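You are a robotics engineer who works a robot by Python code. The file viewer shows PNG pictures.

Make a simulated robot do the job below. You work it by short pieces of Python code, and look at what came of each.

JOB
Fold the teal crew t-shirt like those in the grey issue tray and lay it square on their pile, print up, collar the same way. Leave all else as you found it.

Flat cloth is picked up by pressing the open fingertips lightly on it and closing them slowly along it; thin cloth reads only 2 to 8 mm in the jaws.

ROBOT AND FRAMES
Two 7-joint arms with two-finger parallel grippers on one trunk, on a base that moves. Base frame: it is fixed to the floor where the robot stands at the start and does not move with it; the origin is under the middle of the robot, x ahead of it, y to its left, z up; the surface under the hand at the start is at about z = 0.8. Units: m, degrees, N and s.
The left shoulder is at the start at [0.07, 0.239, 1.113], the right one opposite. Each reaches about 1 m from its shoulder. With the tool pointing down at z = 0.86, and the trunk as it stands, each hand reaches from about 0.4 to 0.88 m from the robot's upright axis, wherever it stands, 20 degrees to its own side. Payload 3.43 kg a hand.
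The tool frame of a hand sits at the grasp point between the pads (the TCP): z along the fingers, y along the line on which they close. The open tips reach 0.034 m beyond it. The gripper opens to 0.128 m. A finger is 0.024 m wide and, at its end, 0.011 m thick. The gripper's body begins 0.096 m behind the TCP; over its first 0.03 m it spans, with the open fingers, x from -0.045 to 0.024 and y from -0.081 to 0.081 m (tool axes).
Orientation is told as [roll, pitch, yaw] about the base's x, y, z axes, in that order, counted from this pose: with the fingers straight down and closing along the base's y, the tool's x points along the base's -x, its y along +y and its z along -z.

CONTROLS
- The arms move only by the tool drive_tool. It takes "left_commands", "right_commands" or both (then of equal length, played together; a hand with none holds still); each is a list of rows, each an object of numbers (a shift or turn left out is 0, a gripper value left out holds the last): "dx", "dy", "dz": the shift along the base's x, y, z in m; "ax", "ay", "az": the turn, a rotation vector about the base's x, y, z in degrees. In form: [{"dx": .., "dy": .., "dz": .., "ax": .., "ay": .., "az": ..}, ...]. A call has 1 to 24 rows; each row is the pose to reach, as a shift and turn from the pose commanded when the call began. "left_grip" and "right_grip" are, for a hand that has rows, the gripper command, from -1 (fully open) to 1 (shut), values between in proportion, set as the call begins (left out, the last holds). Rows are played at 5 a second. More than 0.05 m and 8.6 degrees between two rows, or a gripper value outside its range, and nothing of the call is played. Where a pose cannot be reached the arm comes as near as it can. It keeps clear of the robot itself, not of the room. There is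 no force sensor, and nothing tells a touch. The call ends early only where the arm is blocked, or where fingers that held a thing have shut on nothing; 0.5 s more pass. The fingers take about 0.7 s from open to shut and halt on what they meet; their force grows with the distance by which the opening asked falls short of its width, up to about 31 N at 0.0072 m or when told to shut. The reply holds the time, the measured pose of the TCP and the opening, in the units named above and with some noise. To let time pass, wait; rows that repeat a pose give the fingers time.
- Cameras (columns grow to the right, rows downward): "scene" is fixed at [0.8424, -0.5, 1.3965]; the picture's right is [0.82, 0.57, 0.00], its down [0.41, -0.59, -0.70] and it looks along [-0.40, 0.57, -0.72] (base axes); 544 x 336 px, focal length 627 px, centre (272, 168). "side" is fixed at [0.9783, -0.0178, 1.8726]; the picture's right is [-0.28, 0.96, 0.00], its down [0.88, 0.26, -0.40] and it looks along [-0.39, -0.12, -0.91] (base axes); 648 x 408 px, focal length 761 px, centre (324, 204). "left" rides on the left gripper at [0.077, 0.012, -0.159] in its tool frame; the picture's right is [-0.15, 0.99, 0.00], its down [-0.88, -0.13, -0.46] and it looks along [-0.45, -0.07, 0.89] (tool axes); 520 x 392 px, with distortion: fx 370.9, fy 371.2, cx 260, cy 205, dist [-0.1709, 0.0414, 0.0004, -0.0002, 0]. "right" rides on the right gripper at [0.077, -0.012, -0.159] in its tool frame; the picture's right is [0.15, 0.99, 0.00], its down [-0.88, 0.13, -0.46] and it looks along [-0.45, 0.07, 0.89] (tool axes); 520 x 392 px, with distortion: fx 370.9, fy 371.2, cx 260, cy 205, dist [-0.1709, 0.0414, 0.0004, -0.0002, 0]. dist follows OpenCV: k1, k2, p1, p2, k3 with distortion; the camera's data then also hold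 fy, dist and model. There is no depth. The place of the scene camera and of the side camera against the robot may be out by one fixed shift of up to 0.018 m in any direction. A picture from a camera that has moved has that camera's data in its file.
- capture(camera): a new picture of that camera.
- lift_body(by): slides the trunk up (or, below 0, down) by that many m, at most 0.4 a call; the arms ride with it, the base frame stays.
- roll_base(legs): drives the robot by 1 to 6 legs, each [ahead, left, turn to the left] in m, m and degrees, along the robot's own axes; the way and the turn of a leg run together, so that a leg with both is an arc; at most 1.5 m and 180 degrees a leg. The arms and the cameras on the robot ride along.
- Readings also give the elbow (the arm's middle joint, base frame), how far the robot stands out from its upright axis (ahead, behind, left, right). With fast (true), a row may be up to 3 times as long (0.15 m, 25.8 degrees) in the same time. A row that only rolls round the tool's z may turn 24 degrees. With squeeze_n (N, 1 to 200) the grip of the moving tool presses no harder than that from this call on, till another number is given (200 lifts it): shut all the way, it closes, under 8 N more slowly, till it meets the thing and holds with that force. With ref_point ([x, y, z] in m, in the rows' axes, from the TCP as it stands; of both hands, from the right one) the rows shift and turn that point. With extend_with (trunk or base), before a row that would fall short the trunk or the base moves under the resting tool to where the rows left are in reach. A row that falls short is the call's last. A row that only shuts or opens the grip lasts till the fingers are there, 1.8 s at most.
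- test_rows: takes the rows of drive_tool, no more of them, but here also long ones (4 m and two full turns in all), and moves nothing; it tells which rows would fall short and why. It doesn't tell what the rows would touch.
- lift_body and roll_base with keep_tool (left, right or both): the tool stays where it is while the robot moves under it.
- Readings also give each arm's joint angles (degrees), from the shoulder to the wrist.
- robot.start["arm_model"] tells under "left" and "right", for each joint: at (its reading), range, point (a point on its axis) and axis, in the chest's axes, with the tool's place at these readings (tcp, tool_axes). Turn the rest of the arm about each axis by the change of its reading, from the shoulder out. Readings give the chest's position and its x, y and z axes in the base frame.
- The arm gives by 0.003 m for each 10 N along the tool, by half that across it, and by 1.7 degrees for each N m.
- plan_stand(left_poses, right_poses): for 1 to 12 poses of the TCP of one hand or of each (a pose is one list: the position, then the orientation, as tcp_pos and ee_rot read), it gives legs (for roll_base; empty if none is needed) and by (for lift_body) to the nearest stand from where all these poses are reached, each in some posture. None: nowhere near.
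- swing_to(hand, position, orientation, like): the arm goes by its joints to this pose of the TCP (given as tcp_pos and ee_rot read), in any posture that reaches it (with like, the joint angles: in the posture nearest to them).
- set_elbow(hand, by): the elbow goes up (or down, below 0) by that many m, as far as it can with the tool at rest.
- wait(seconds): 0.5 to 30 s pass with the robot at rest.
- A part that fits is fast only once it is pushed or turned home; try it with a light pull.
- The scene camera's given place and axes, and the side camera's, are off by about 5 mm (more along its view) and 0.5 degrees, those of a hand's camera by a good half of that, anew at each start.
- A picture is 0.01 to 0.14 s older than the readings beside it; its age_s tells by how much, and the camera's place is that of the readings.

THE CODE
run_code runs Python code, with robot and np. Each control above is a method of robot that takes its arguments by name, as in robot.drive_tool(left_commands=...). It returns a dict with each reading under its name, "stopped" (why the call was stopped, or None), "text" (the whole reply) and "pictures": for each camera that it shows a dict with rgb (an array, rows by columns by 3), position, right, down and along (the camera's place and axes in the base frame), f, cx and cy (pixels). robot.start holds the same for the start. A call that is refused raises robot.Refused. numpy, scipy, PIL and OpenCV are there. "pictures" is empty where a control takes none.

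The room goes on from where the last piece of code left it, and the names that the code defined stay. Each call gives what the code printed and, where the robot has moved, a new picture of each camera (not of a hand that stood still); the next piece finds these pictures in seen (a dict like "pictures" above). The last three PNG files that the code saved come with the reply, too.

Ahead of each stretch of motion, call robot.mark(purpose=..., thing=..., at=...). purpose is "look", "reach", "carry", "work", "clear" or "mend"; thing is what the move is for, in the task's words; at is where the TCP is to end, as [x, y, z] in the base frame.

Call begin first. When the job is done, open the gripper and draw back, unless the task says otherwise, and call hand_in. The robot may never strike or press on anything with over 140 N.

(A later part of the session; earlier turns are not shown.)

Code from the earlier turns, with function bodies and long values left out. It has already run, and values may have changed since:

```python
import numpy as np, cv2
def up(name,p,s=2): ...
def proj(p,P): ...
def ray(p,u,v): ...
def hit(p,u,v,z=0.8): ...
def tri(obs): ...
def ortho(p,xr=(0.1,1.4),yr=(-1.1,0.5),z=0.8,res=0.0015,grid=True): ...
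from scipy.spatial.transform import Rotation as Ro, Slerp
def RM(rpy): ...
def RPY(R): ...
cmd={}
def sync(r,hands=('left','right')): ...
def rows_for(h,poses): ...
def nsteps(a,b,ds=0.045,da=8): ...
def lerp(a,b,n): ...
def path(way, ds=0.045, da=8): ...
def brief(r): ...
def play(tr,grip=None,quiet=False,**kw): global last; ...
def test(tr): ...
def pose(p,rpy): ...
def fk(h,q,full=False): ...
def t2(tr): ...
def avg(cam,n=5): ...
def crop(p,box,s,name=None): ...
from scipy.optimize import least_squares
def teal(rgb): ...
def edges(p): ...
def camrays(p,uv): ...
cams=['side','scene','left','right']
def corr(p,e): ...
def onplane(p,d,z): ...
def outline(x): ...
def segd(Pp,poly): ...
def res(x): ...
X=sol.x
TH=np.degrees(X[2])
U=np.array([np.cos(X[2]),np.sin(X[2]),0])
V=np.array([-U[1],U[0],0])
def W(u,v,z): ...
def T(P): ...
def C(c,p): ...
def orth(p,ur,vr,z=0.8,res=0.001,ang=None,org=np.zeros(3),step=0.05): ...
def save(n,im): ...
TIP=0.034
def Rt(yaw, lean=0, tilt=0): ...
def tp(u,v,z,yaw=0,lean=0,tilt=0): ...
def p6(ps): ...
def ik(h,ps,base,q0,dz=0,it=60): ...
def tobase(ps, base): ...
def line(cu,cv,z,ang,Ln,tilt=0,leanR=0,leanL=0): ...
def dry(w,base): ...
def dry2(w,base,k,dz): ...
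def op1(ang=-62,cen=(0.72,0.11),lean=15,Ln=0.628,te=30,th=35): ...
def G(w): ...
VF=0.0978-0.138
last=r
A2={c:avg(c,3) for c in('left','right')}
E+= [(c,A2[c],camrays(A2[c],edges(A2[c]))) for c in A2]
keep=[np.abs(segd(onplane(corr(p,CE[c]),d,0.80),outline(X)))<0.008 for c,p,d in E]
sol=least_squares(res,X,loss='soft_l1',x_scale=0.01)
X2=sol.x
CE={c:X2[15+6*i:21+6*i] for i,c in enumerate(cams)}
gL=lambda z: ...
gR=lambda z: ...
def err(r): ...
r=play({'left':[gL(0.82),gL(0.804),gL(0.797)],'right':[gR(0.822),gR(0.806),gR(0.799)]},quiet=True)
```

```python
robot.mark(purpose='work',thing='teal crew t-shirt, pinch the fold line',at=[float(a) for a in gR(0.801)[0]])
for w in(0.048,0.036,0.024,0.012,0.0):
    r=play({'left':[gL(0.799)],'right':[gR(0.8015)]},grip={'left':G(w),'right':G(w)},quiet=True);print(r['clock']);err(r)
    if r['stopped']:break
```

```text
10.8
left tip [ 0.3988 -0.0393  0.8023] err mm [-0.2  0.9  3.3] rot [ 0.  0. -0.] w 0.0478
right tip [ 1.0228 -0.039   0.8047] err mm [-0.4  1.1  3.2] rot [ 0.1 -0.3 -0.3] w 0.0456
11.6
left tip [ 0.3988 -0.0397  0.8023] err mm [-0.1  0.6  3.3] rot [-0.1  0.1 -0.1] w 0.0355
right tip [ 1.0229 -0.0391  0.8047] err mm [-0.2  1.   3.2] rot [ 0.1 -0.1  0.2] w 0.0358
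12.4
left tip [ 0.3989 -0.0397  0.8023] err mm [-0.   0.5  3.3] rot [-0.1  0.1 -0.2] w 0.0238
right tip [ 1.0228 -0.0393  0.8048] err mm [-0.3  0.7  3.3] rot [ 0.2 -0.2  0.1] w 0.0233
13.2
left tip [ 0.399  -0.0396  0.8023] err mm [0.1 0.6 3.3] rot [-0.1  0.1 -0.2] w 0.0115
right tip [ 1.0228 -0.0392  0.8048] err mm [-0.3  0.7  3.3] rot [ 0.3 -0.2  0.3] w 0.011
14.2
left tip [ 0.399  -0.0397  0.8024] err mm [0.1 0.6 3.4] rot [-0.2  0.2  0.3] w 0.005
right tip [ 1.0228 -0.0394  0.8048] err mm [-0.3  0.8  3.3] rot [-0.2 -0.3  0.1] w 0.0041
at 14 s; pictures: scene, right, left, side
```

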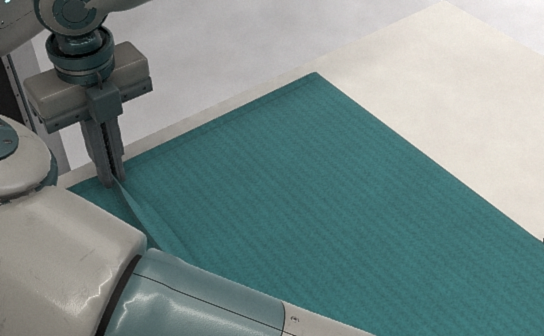

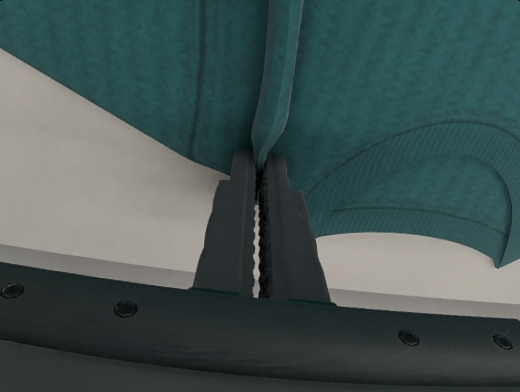

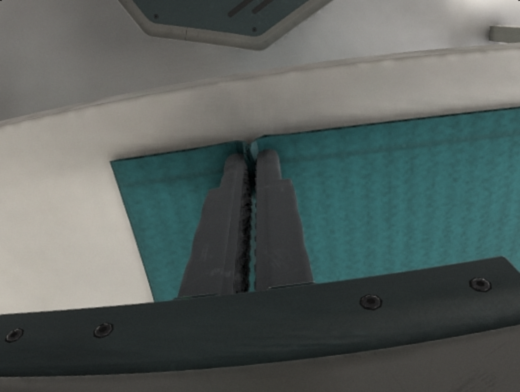

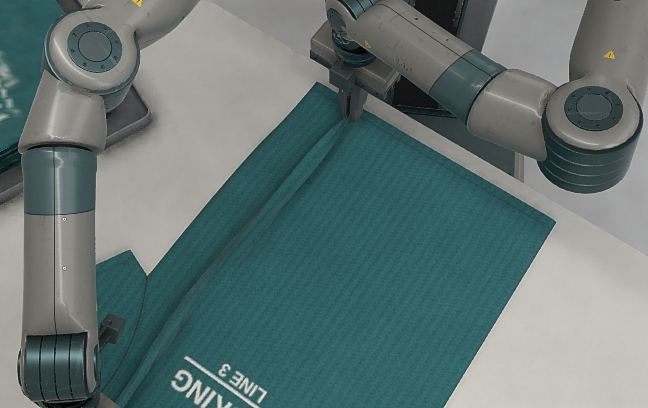

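```python
B0={c:avg(c,3) for c in('left','right')}
crop(B0['left'],(190,110,310,200),8,'a.png')
Ln=0.624
robot.mark(purpose='work',thing='teal crew t-shirt, lift by the fold line',at=[float(a) for a in line(0.614,0.054,1.33,-62,Ln,35)[1][0]])
def two(ws): return {'left':[a for a,b in ws],'right':[b for a,b in ws]}
w=[line(0.711,-0.04,0.83,0,Ln,0,13),line(0.711,-0.035,0.88,-1,Ln,0,13),line(0.71,-0.03,0.93,-4,Ln,1,13)]
tr=path(two(w),ds=0.03);print(t2(tr)['text'][:200]);r=play(tr,quiet=True);err(r)
```

```text
every row is in reach
left tip [ 0.3988 -0.0074  0.9297] err mm [ 0.1  0.8 -0.3] rot [0.  0.1 0.3] w 0.0048
right tip [ 1.0208 -0.0513  0.9301] err mm [-0.4  0.4  0.1] rot [0.1 0.1 0.2] w 0.0038
at 17 s; pictures: scene, right, left, side, a.png
```

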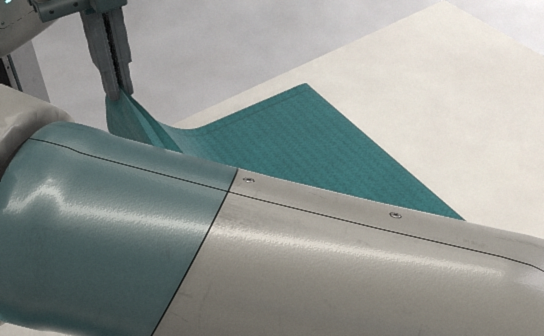

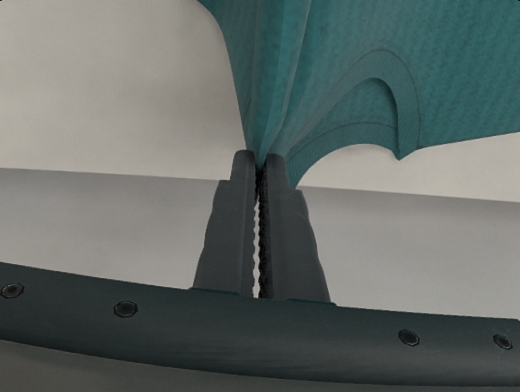

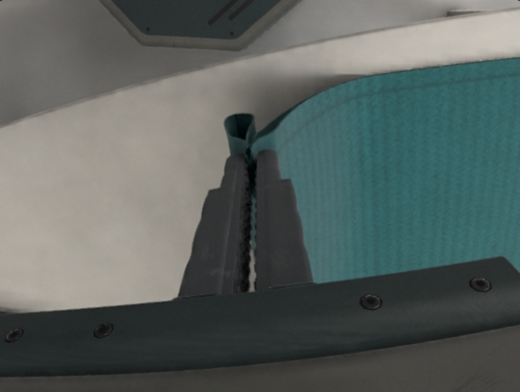

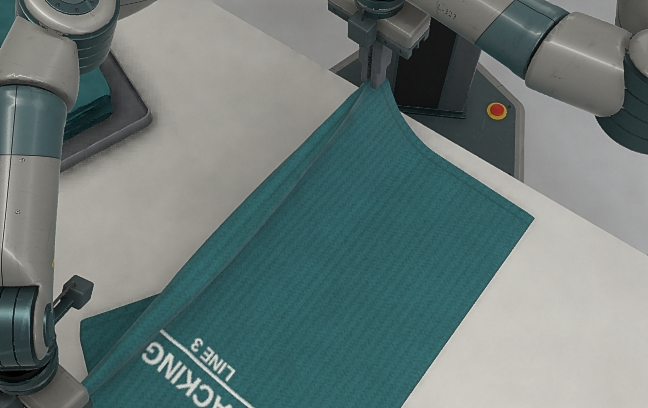

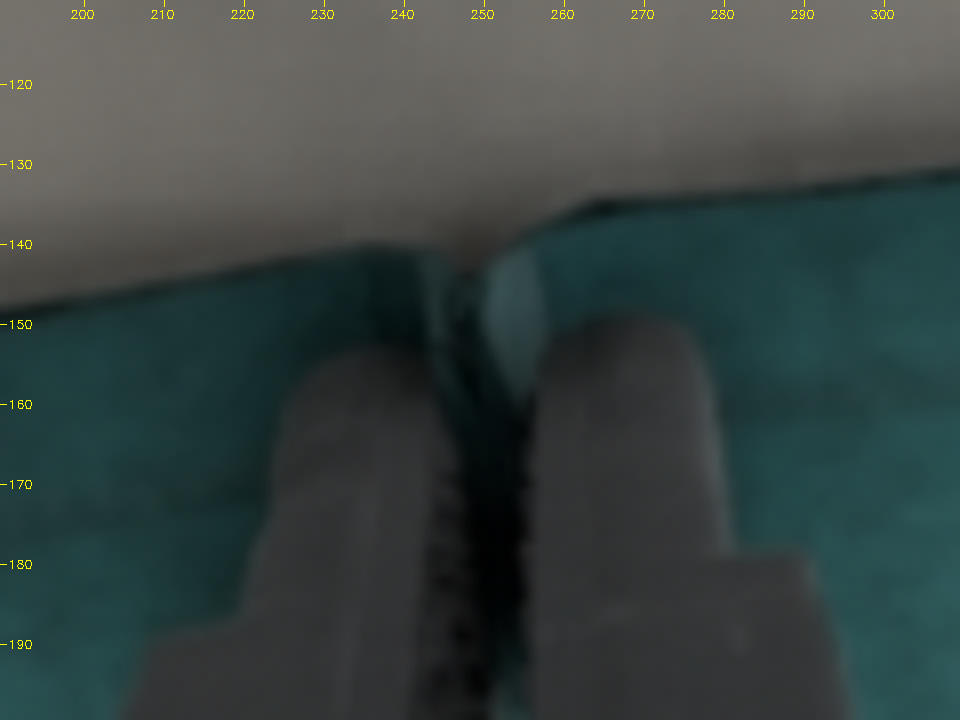

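```python
B1={c:avg(c,4) for c in('left','right','side')}
def bright(p,g=1.7):
    q=dict(p);q['rgb']=np.clip(p['rgb'].astype(float)*g,0,255).astype(np.uint8);return q
crop(bright(B1['left'],2.2),(200,70,340,180),8,'a.png')
crop(bright(B1['right']),(170,0,440,200),4,'b.png')
crop(bright(B1['side']),(60,60,440,408),3,'c.png')
```

```text
at 17 s; pictures: a.png, b.png, c.png
```

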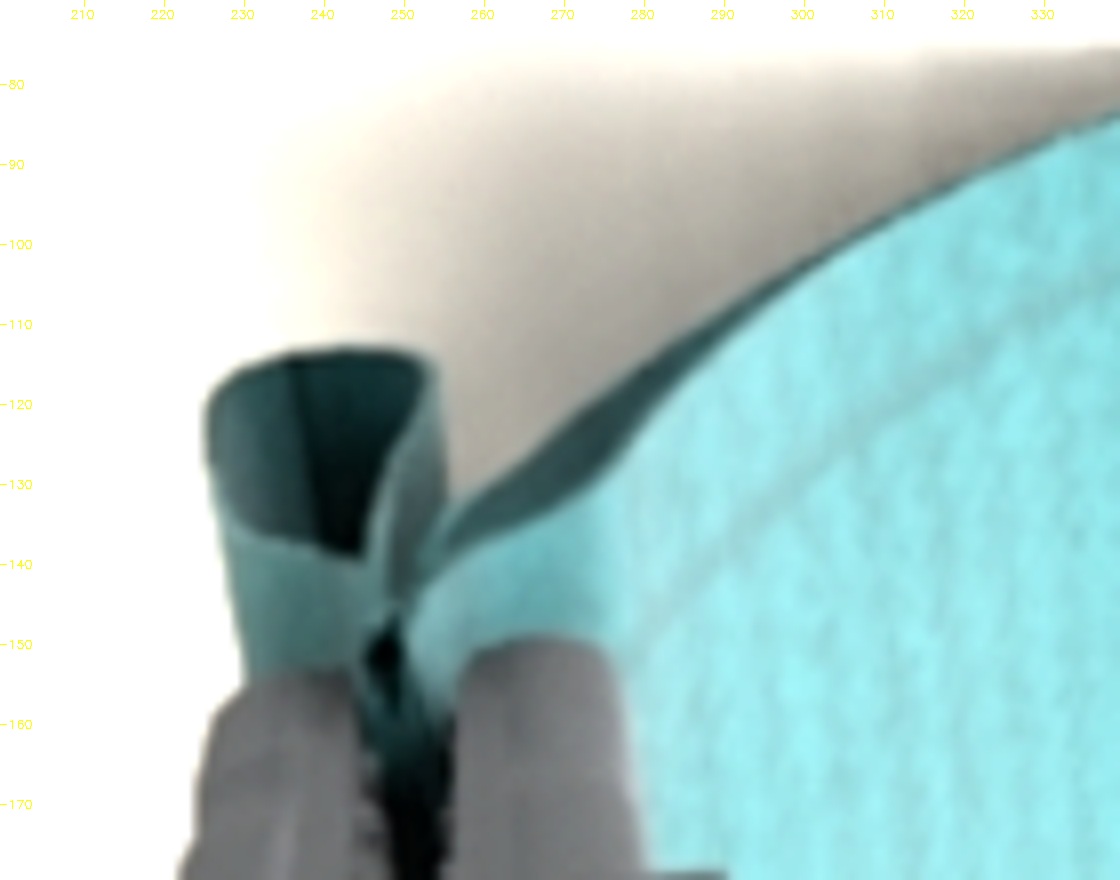

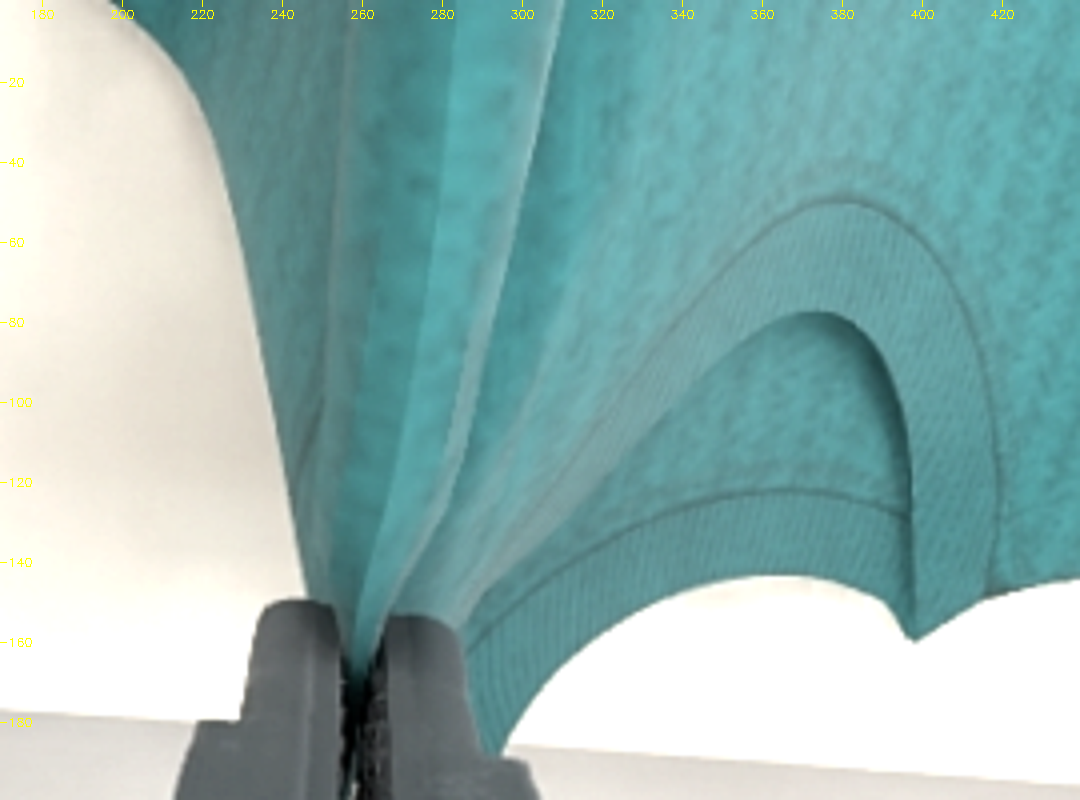

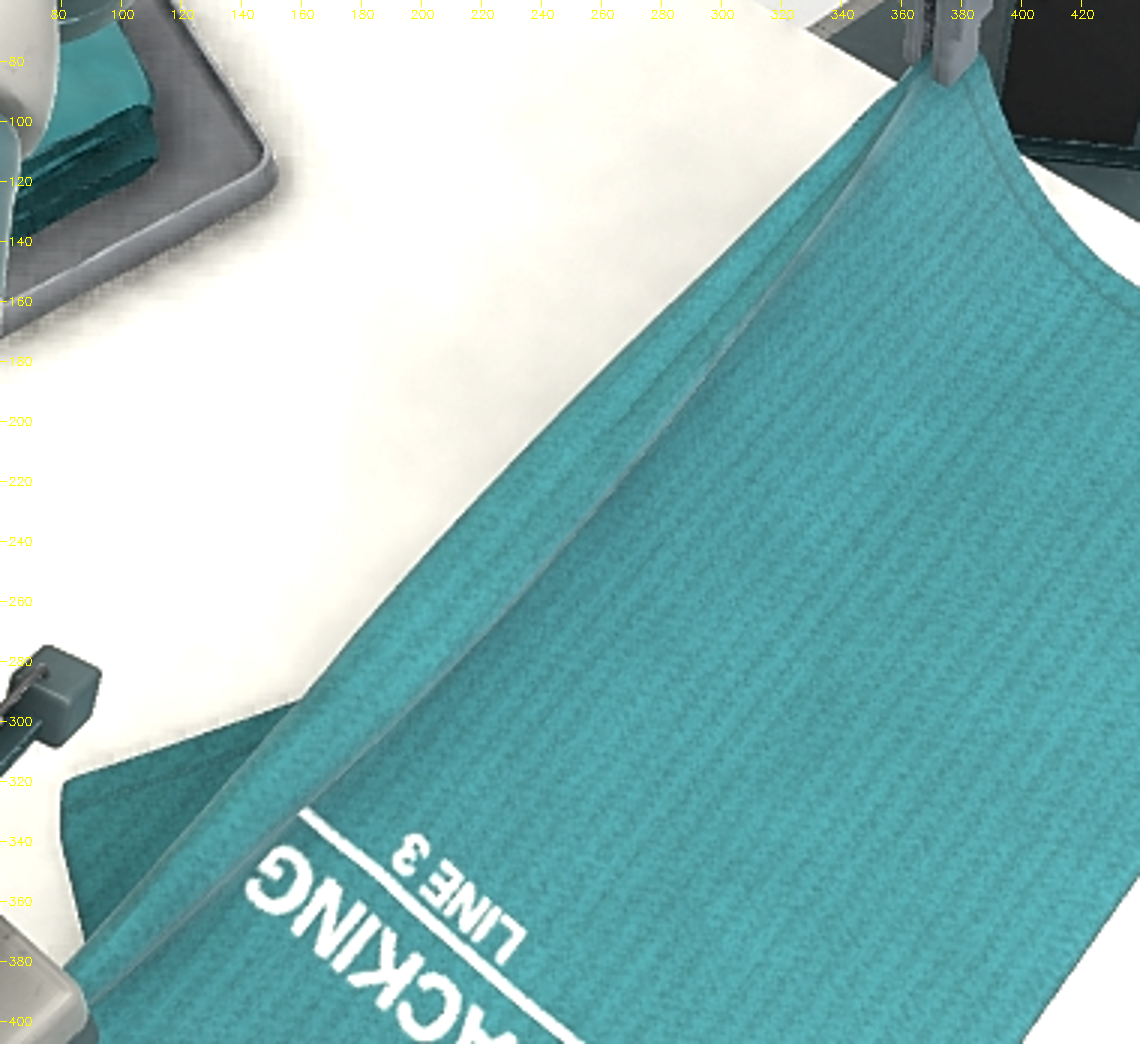

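```python
Ln=0.632;ANG=-62;CEN=np.array([0.72,0.11])
nv=np.array([-np.sin(np.radians(ANG)),np.cos(np.radians(ANG))]);dv_=np.array([np.cos(np.radians(ANG)),np.sin(np.radians(ANG))])
def ln(n,z,tilt,L=None): return line(*(CEN+n*nv),z,ANG,L or Ln,tilt)
w=[line(0.70,-0.01,1.08,-20,0.630,8,11),line(0.66,0.025,1.24,-45,Ln,20,5),ln(-0.12,1.33,30)]
tr=path(two(w),ds=0.03,da=5);tx=t2(tr)['text'];print(len(tr['left']),tx[:400])
if tx.startswith('every'):
    r=play(tr);err(r)
```

```text
21 every row is in reach
t 22.0 stopped None
  left [0.5289, 0.171, 1.3596] [29.9, 0.1, -80.1] w 0.0048 q [141.9, 33.9, -85.3, 97.4, 110.7, -103.8, -23.3] elb [0.272, 0.417, 1.408]
  right [0.6389, -0.4519, 1.3594] [30.0, 0.1, -80.0] w 0.0038 q [160.5, 58.7, -113.5, 88.2, -70.3, 102.3, -62.6] elb [0.321, -0.631, 1.342]
  base [0.0547, -0.0762, 9.8] chest [0.0592, -0.0792, 1.112]
left tip [0.4653 0.3337 1.3301] err mm [-0.3  1.1  0.2] rot [ 0.1  0.1 -0.1] w 0.0048
right tip [ 0.7621 -0.2248  1.33  ] err mm [-0.3  0.5 -0. ] rot [ 0.1  0.  -0. ] w 0.0038
at 22 s; pictures: scene, right, left, side
```

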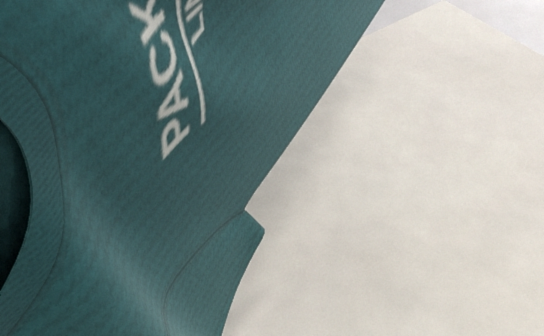

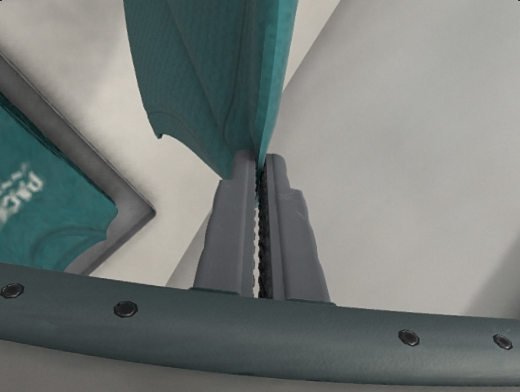

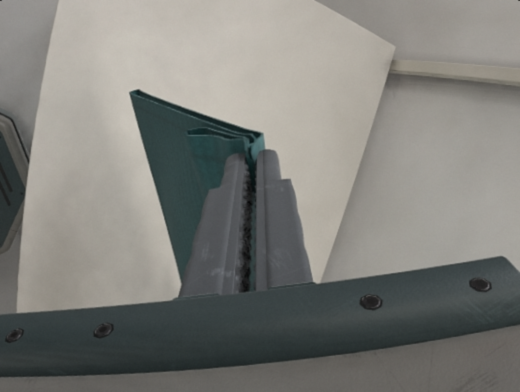

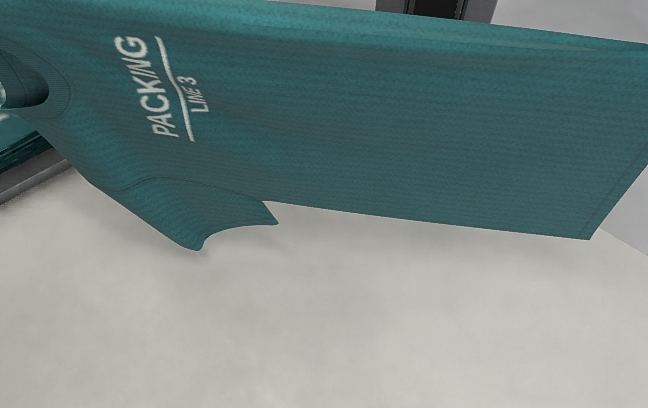

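```python
def N(P):
    t=T(P);d=t[:2]-CEN;return np.round([d@dv_,d@nv,t[2]],3)   # along strip (to collar), across (away), z
B2={c:C(c,avg(c,3)) for c in cams}
for nm,ob in dict(pit=[('side',264,202),('scene',245,208)],cuffin=[('side',277.5,223),('scene',264,233)],hem=[('side',590,239.5),('left',131,91)],P=[('side',153,135),('scene',165,158)],bar=[('side',192,141),('scene',203,123)]).items():
    Xp,e=tri([(B2[c],u,v) for c,u,v in ob]);print(nm,N(Xp),e)
for z in(0.80,0.82,0.84): print(z,N(hit(B2['side'],199,249.5,z)))
crop(bright(B2['side'],1.3),(60,130,340,290),4,'a.png')
crop(bright(B2['left'],1.6),(110,60,320,220),5,'b.png')
crop(bright(B2['right'],1.4),(110,0,320,220),4,'c.png')
```

```text
pit [ 0.076 -0.111  0.962] [array([-0.1,  0.8]), array([-1. , -0.6])]
cuffin [ 0.06  -0.101  0.915] [array([-0.4,  2.1]), array([-2.4, -1.7])]
hem [-0.338 -0.11   0.967] [array([-2.3, -1.7]), array([ 0.9, -2.4])]
P [ 0.187 -0.105  1.127] [array([0. , 0.6]), array([-1.1, -0.7])]
bar [ 0.144 -0.104  1.122] [array([-0. ,  1.5]), array([-2.3, -1.5])]
0.8 [ 0.183 -0.095  0.8  ]
0.82 [ 0.179 -0.088  0.82 ]
0.84 [ 0.174 -0.081  0.84 ]
at 24 s; pictures: a.png, b.png, c.png
```

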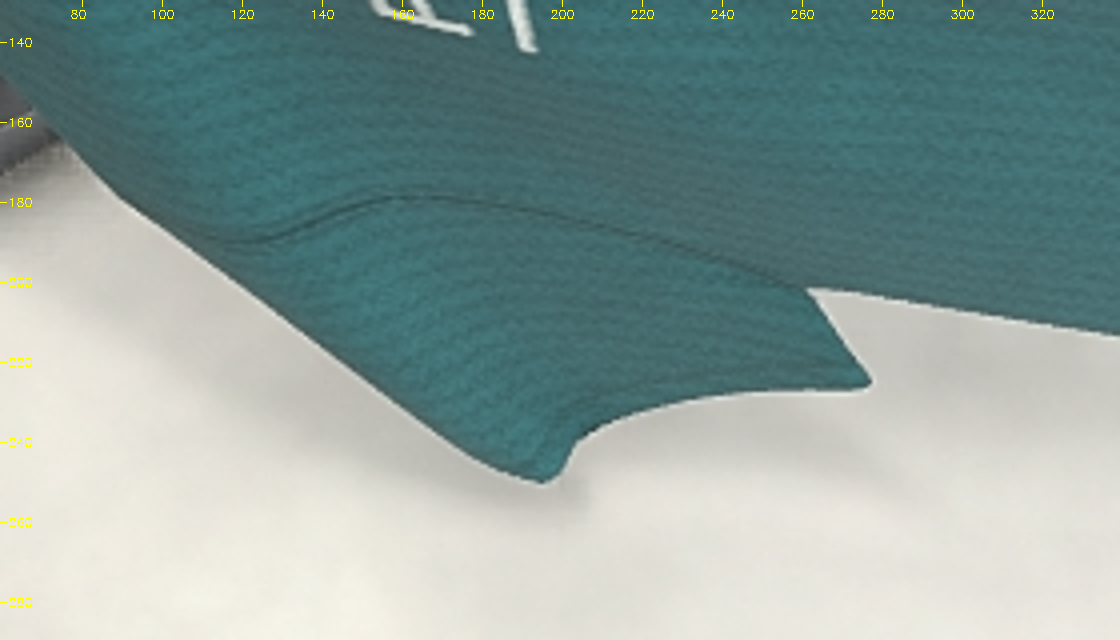

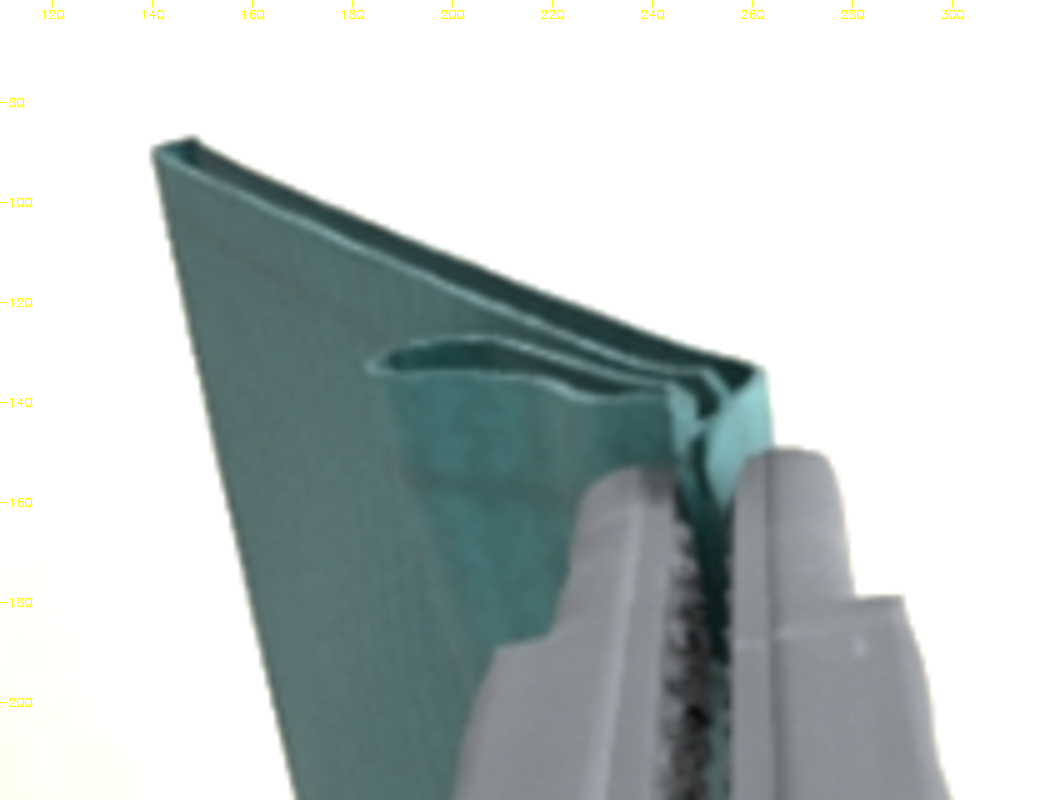

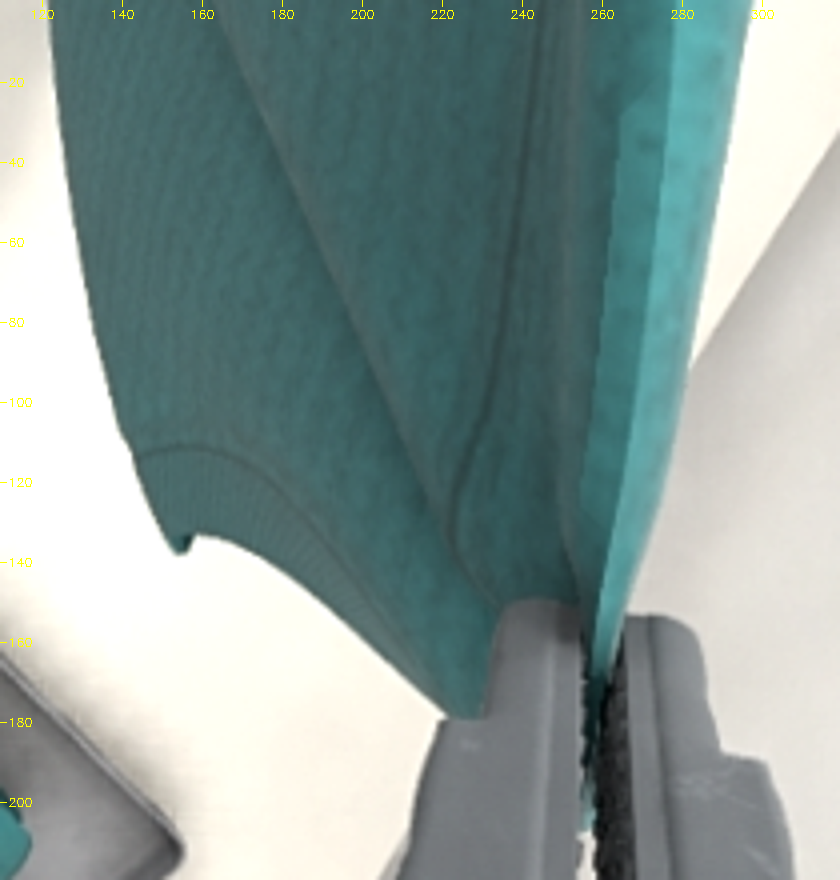

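```python
w=[ln(-0.075,1.30,30),ln(0.0,1.245,30),ln(0.075,1.165,30),ln(0.15,1.06,30)]
robot.mark(purpose='work',thing='teal crew t-shirt, lay the far side under',at=[float(a) for a in w[-1][1][0]])
tr=path(two(w),ds=0.028,da=5);tx=t2(tr)['text'];print(len(tr['left']),tx[:400])
if tx.startswith('every'):
    r=play(tr);err(r)
```

```text
15 every row is in reach
t 27.6 stopped None
  left [0.7945, 0.2179, 1.0891] [30.0, 0.2, -80.1] w 0.0048 q [112.9, 28.6, -99.1, 83.2, 84.9, -76.8, -34.5] elb [0.41, 0.406, 1.259]
  right [0.9038, -0.4052, 1.0896] [30.1, 0.1, -80.0] w 0.0038 q [124.2, 49.5, -120.4, 73.4, -78.9, 64.6, -69.2] elb [0.473, -0.56, 1.267]
  base [0.0547, -0.0762, 9.8] chest [0.0607, -0.079, 1.1112]
left tip [0.7036 0.4603 1.0597] err mm [-0.5  0.9 -0.3] rot [ 0.2  0.  -0.1] w 0.0048
right tip [ 0.9997 -0.0987  1.0602] err mm [-1.1 -0.1  0.2] rot [ 0.1 -0.1 -0. ] w 0.0038
at 28 s; pictures: scene, right, left, side
```

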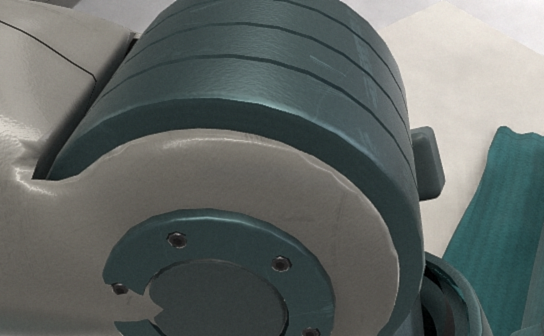

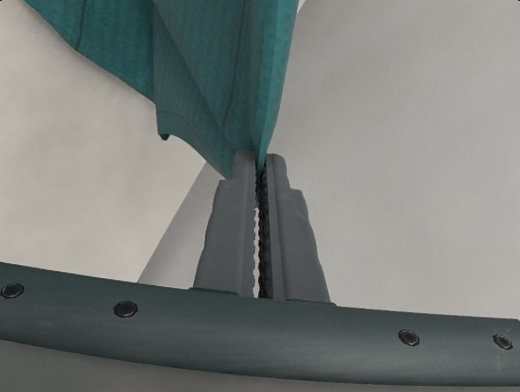

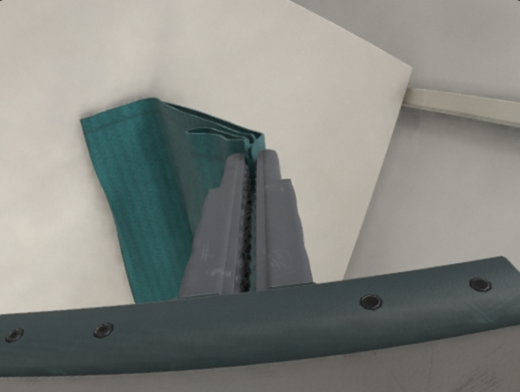

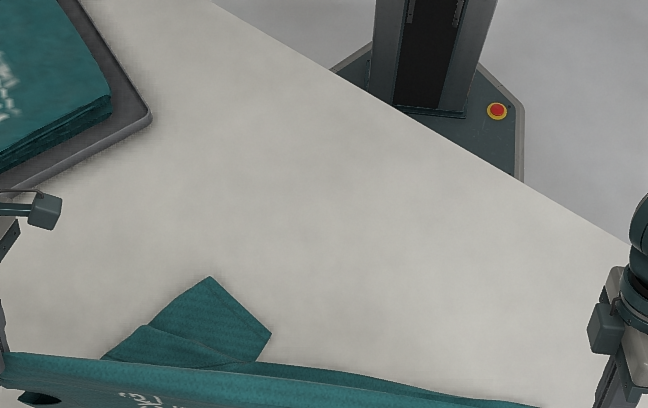

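```python
B3={c:C(c,avg(c,3)) for c in cams}
ORG=W(*CEN,0)
def so(p,z=0.803,res=0.0008,ur=(-0.25,0.25),vr=(-0.42,0.42)):
    # picture up = away (n), picture left = toward the hem
    return orth(p,ur,vr,z=z,res=res,ang=TH+ANG+90,org=ORG)
save('a.png',so(B3['side']));save('b.png',so(B3['left']));save('c.png',so(B3['right']))
print('hem corner',N(hit(B3['left'],80.5,119,0.803)),N(hit(B3['scene'],499,127,0.803)))
print('cuff out',N(hit(B3['side'],210,276,0.803)),'cuff in',N(hit(B3['side'],272,333,0.803)),'pit',N(hit(B3['side'],257,360,0.803)))
```

```text
hem corner [-0.333  0.079  0.803] [-0.332  0.082  0.803]
cuff out [ 0.159 -0.055  0.803] cuff in [0.056 0.018 0.803] pit [0.071 0.059 0.803]
at 29 s; pictures: a.png, b.png, c.png
```

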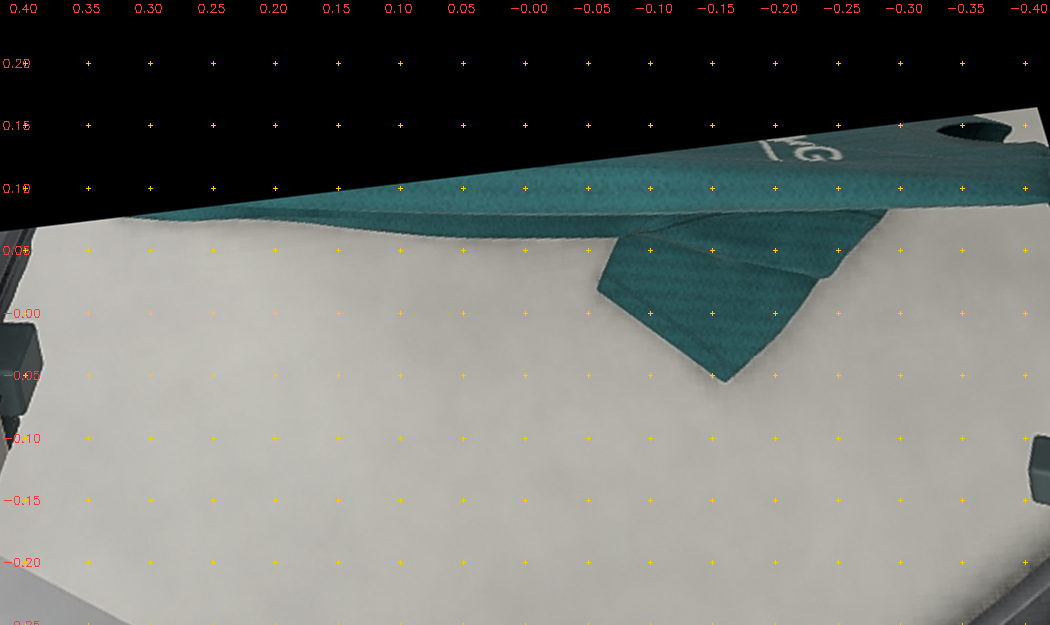

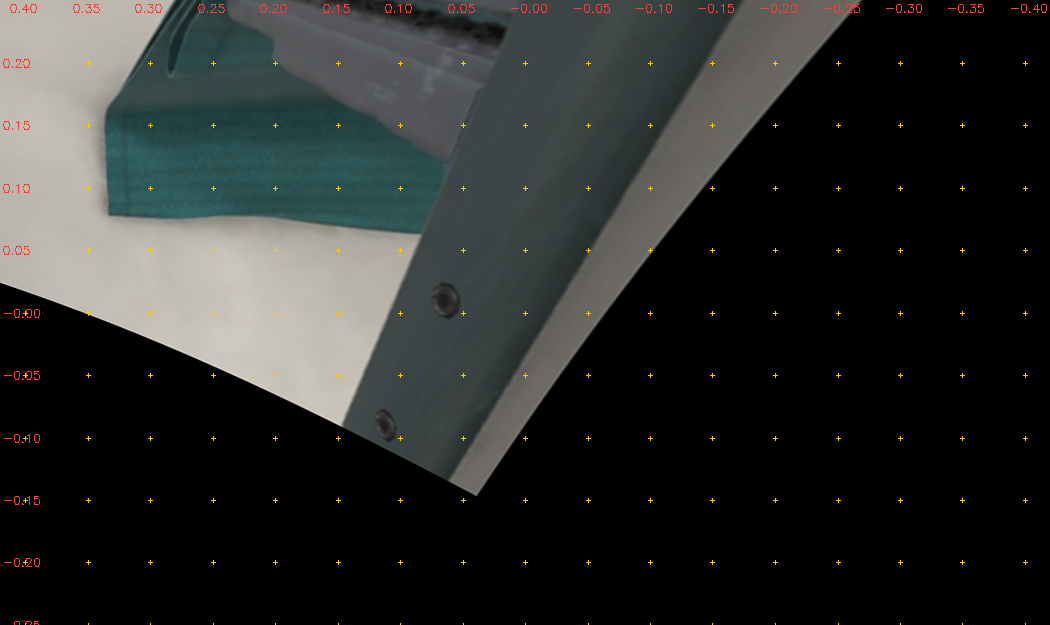

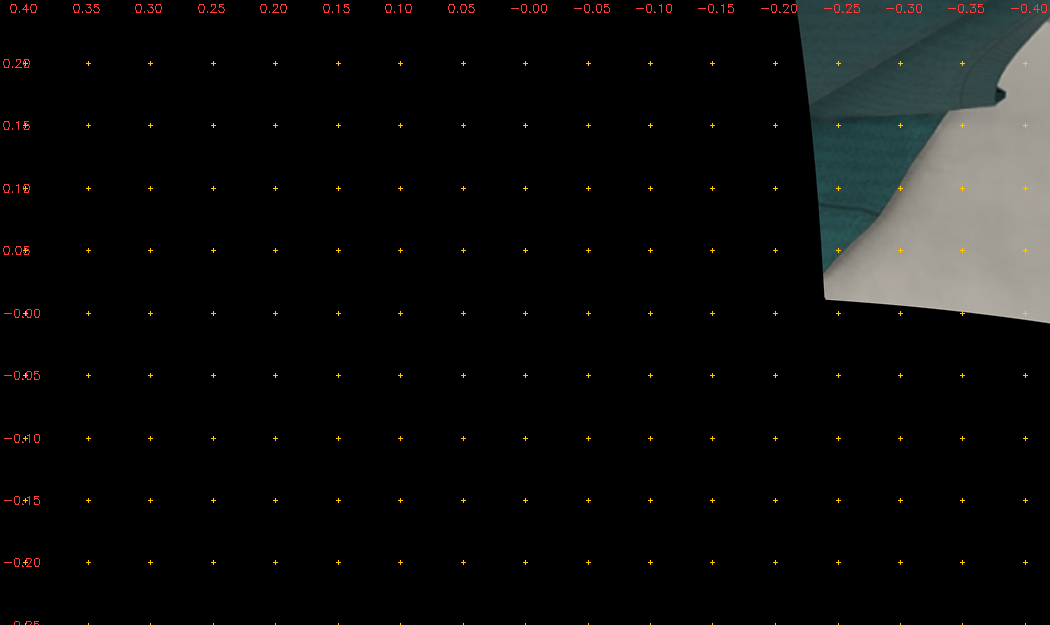

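```python
crop(bright(B3['side'],1.8),(90,260,300,400),5,'a.png')
crop(bright(B3['right'],1.8),(10,0,310,200),4,'b.png')
crop(bright(B3['left'],1.8),(60,80,290,310),4,'c.png')
```

```text
at 29 s; pictures: a.png, b.png, c.png
```

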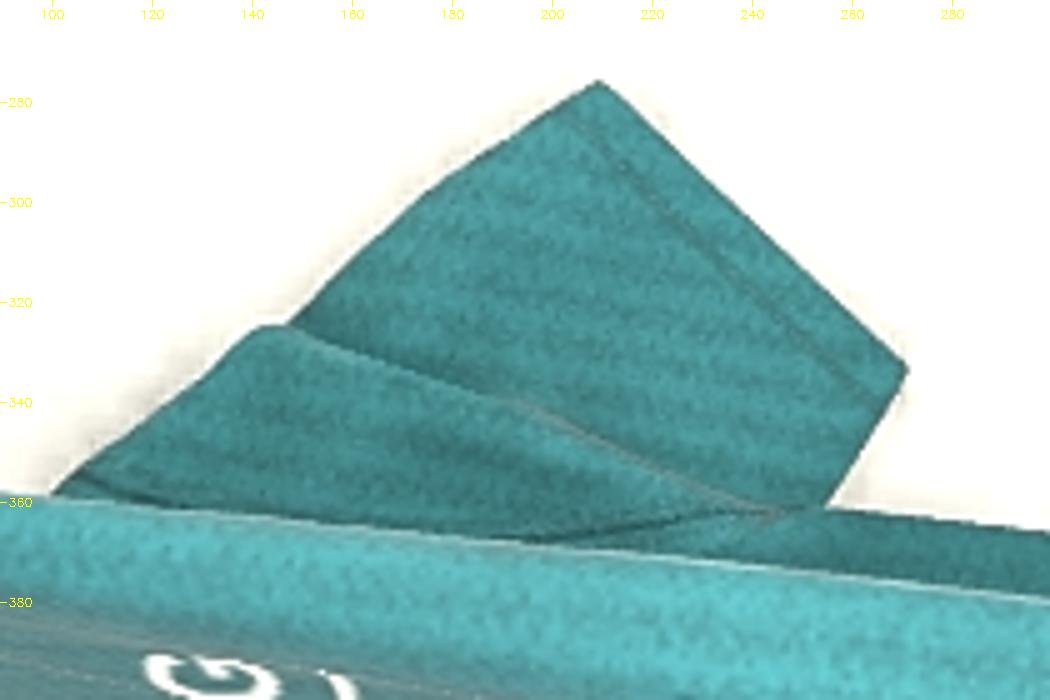

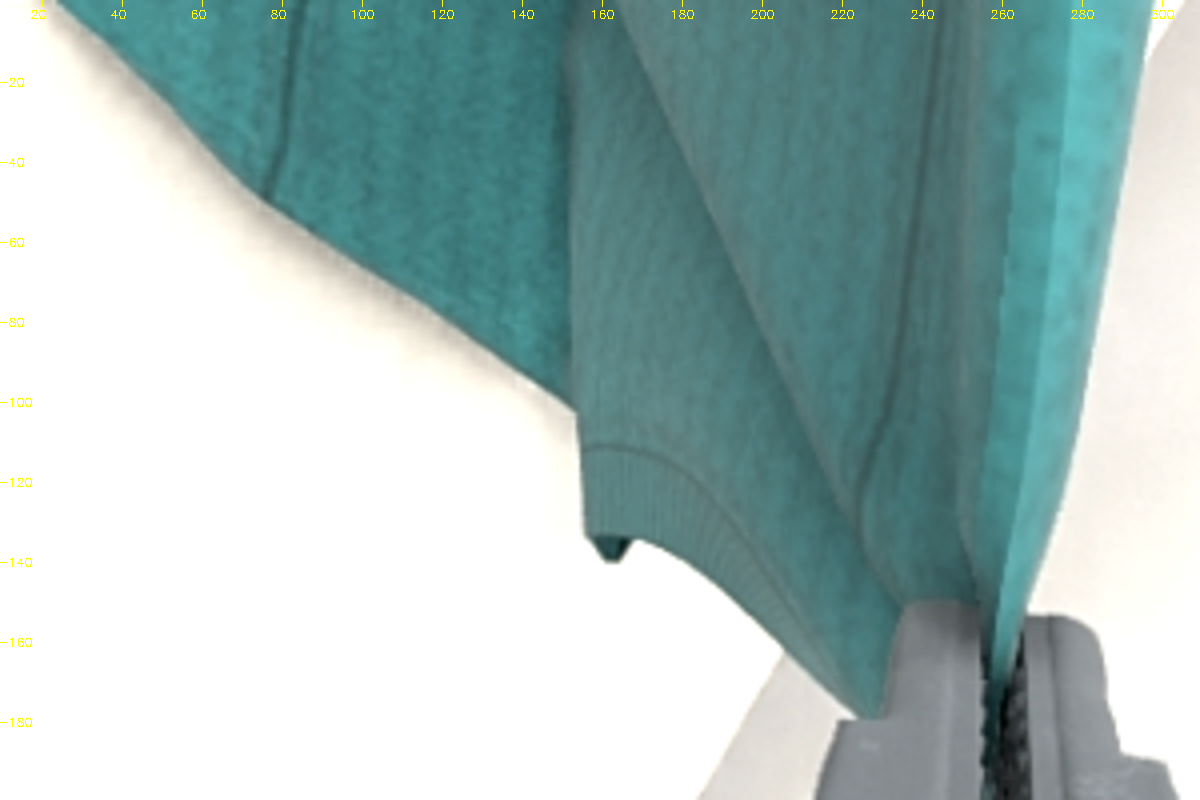

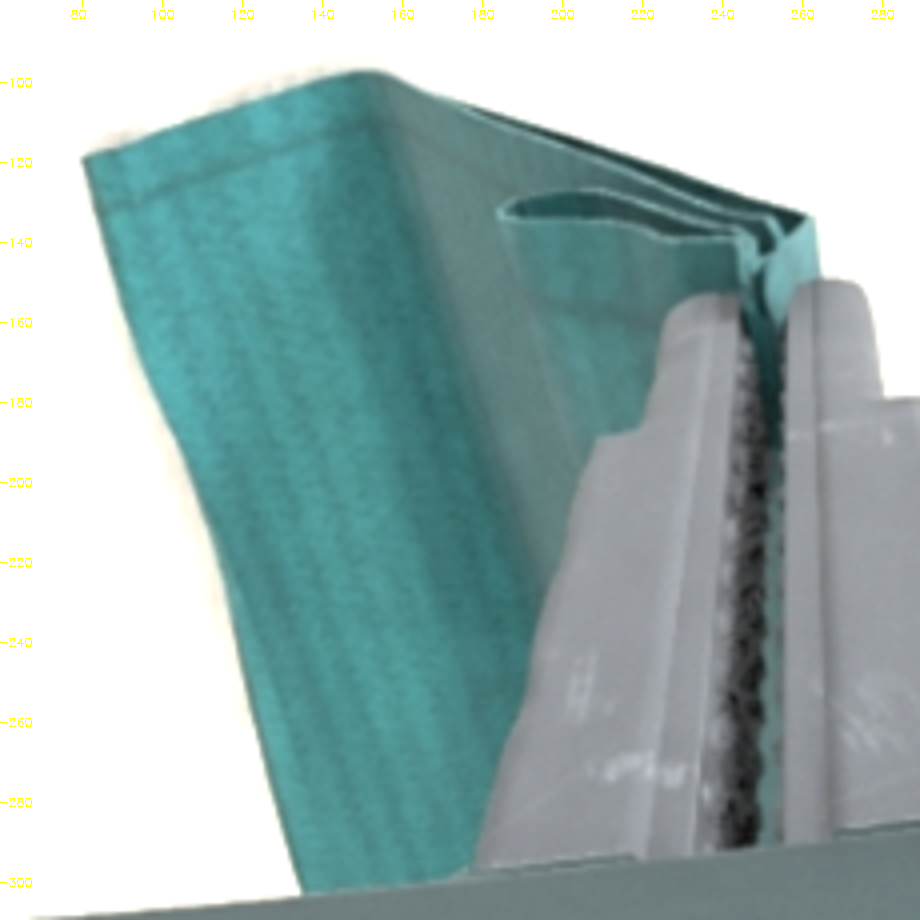

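```python
def ln2(nl,nr,z,tilt,L=None):
    L=L or Ln;a=ANG+np.degrees(np.arcsin((nr-nl)/L));return line(*(CEN+(nl+nr)/2*nv),z,a,L,tilt)
full=[ln2(0.135,0.115,1.02,32),ln2(0.07,0.042,0.95,37),ln2(0.02,-0.01,0.90,41),ln2(-0.03,-0.06,0.85,45),ln2(-0.066,-0.098,0.818,45),ln2(-0.11,-0.14,0.86,40)]
print(t2(path(two(full),ds=0.03,da=5))['text'][:500])
w=full[:3]
robot.mark(purpose='work',thing='teal crew t-shirt, fold both sides behind',at=[float(a) for a in full[4][1][0]])
tr=path(two(w),ds=0.025,da=5);tx=t2(tr)['text'];print(len(tr['left']),tx[:400])
if tx.startswith('every'):
    r=play(tr);err(r)
    B4={c:C(c,avg(c,3)) for c in cams}
    save('a.png',so(B4['side']));crop(bright(B4['left'],1.6),(60,40,360,310),3,'b.png');crop(bright(B4['right'],1.6),(60,0,420,260),3,'c.png')
```

```text
left hand would fall short: row 17 (row 17: joint 4 at its end (1 is at the shoulder); short by 0.016 m and 1.0 degrees; the last pose is in reach with the trunk moved by 0.05 m; with extend_with the robot looks for a place from which the rows are in reach)
11 every row is in reach
t 31.8 stopped None
  left [0.6612, 0.1951, 0.9257] [40.6, -0.1, -82.8] w 0.0046 q [102.1, 40.7, -107.0, 124.6, 50.5, -73.6, 0.5] elb [0.373, 0.48, 1.178]
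  right [0.7414, -0.4318, 0.9257] [40.8, 0.0, -82.4] w 0.0036 q [114.4, 78.2, -119.4, 120.4, -121.9, 55.4, -34.2] elb [0.348, -0.69, 1.148]
  base [0.0547, -0.0762, 9.8] chest [0.06, -0.0792, 1.1148]
left tip [0.5888 0.3989 0.8999] err mm [-0.5  0.9  0. ] rot [-0.1  0.4 -0.1] w 0.0046
right tip [ 0.8585 -0.1725  0.9   ] err mm [-0.8  0.8  0. ] rot [-0.   0.2  0.3] w 0.0036
at 32 s; pictures: scene, right, left, side, a.png, b.png, c.png
```

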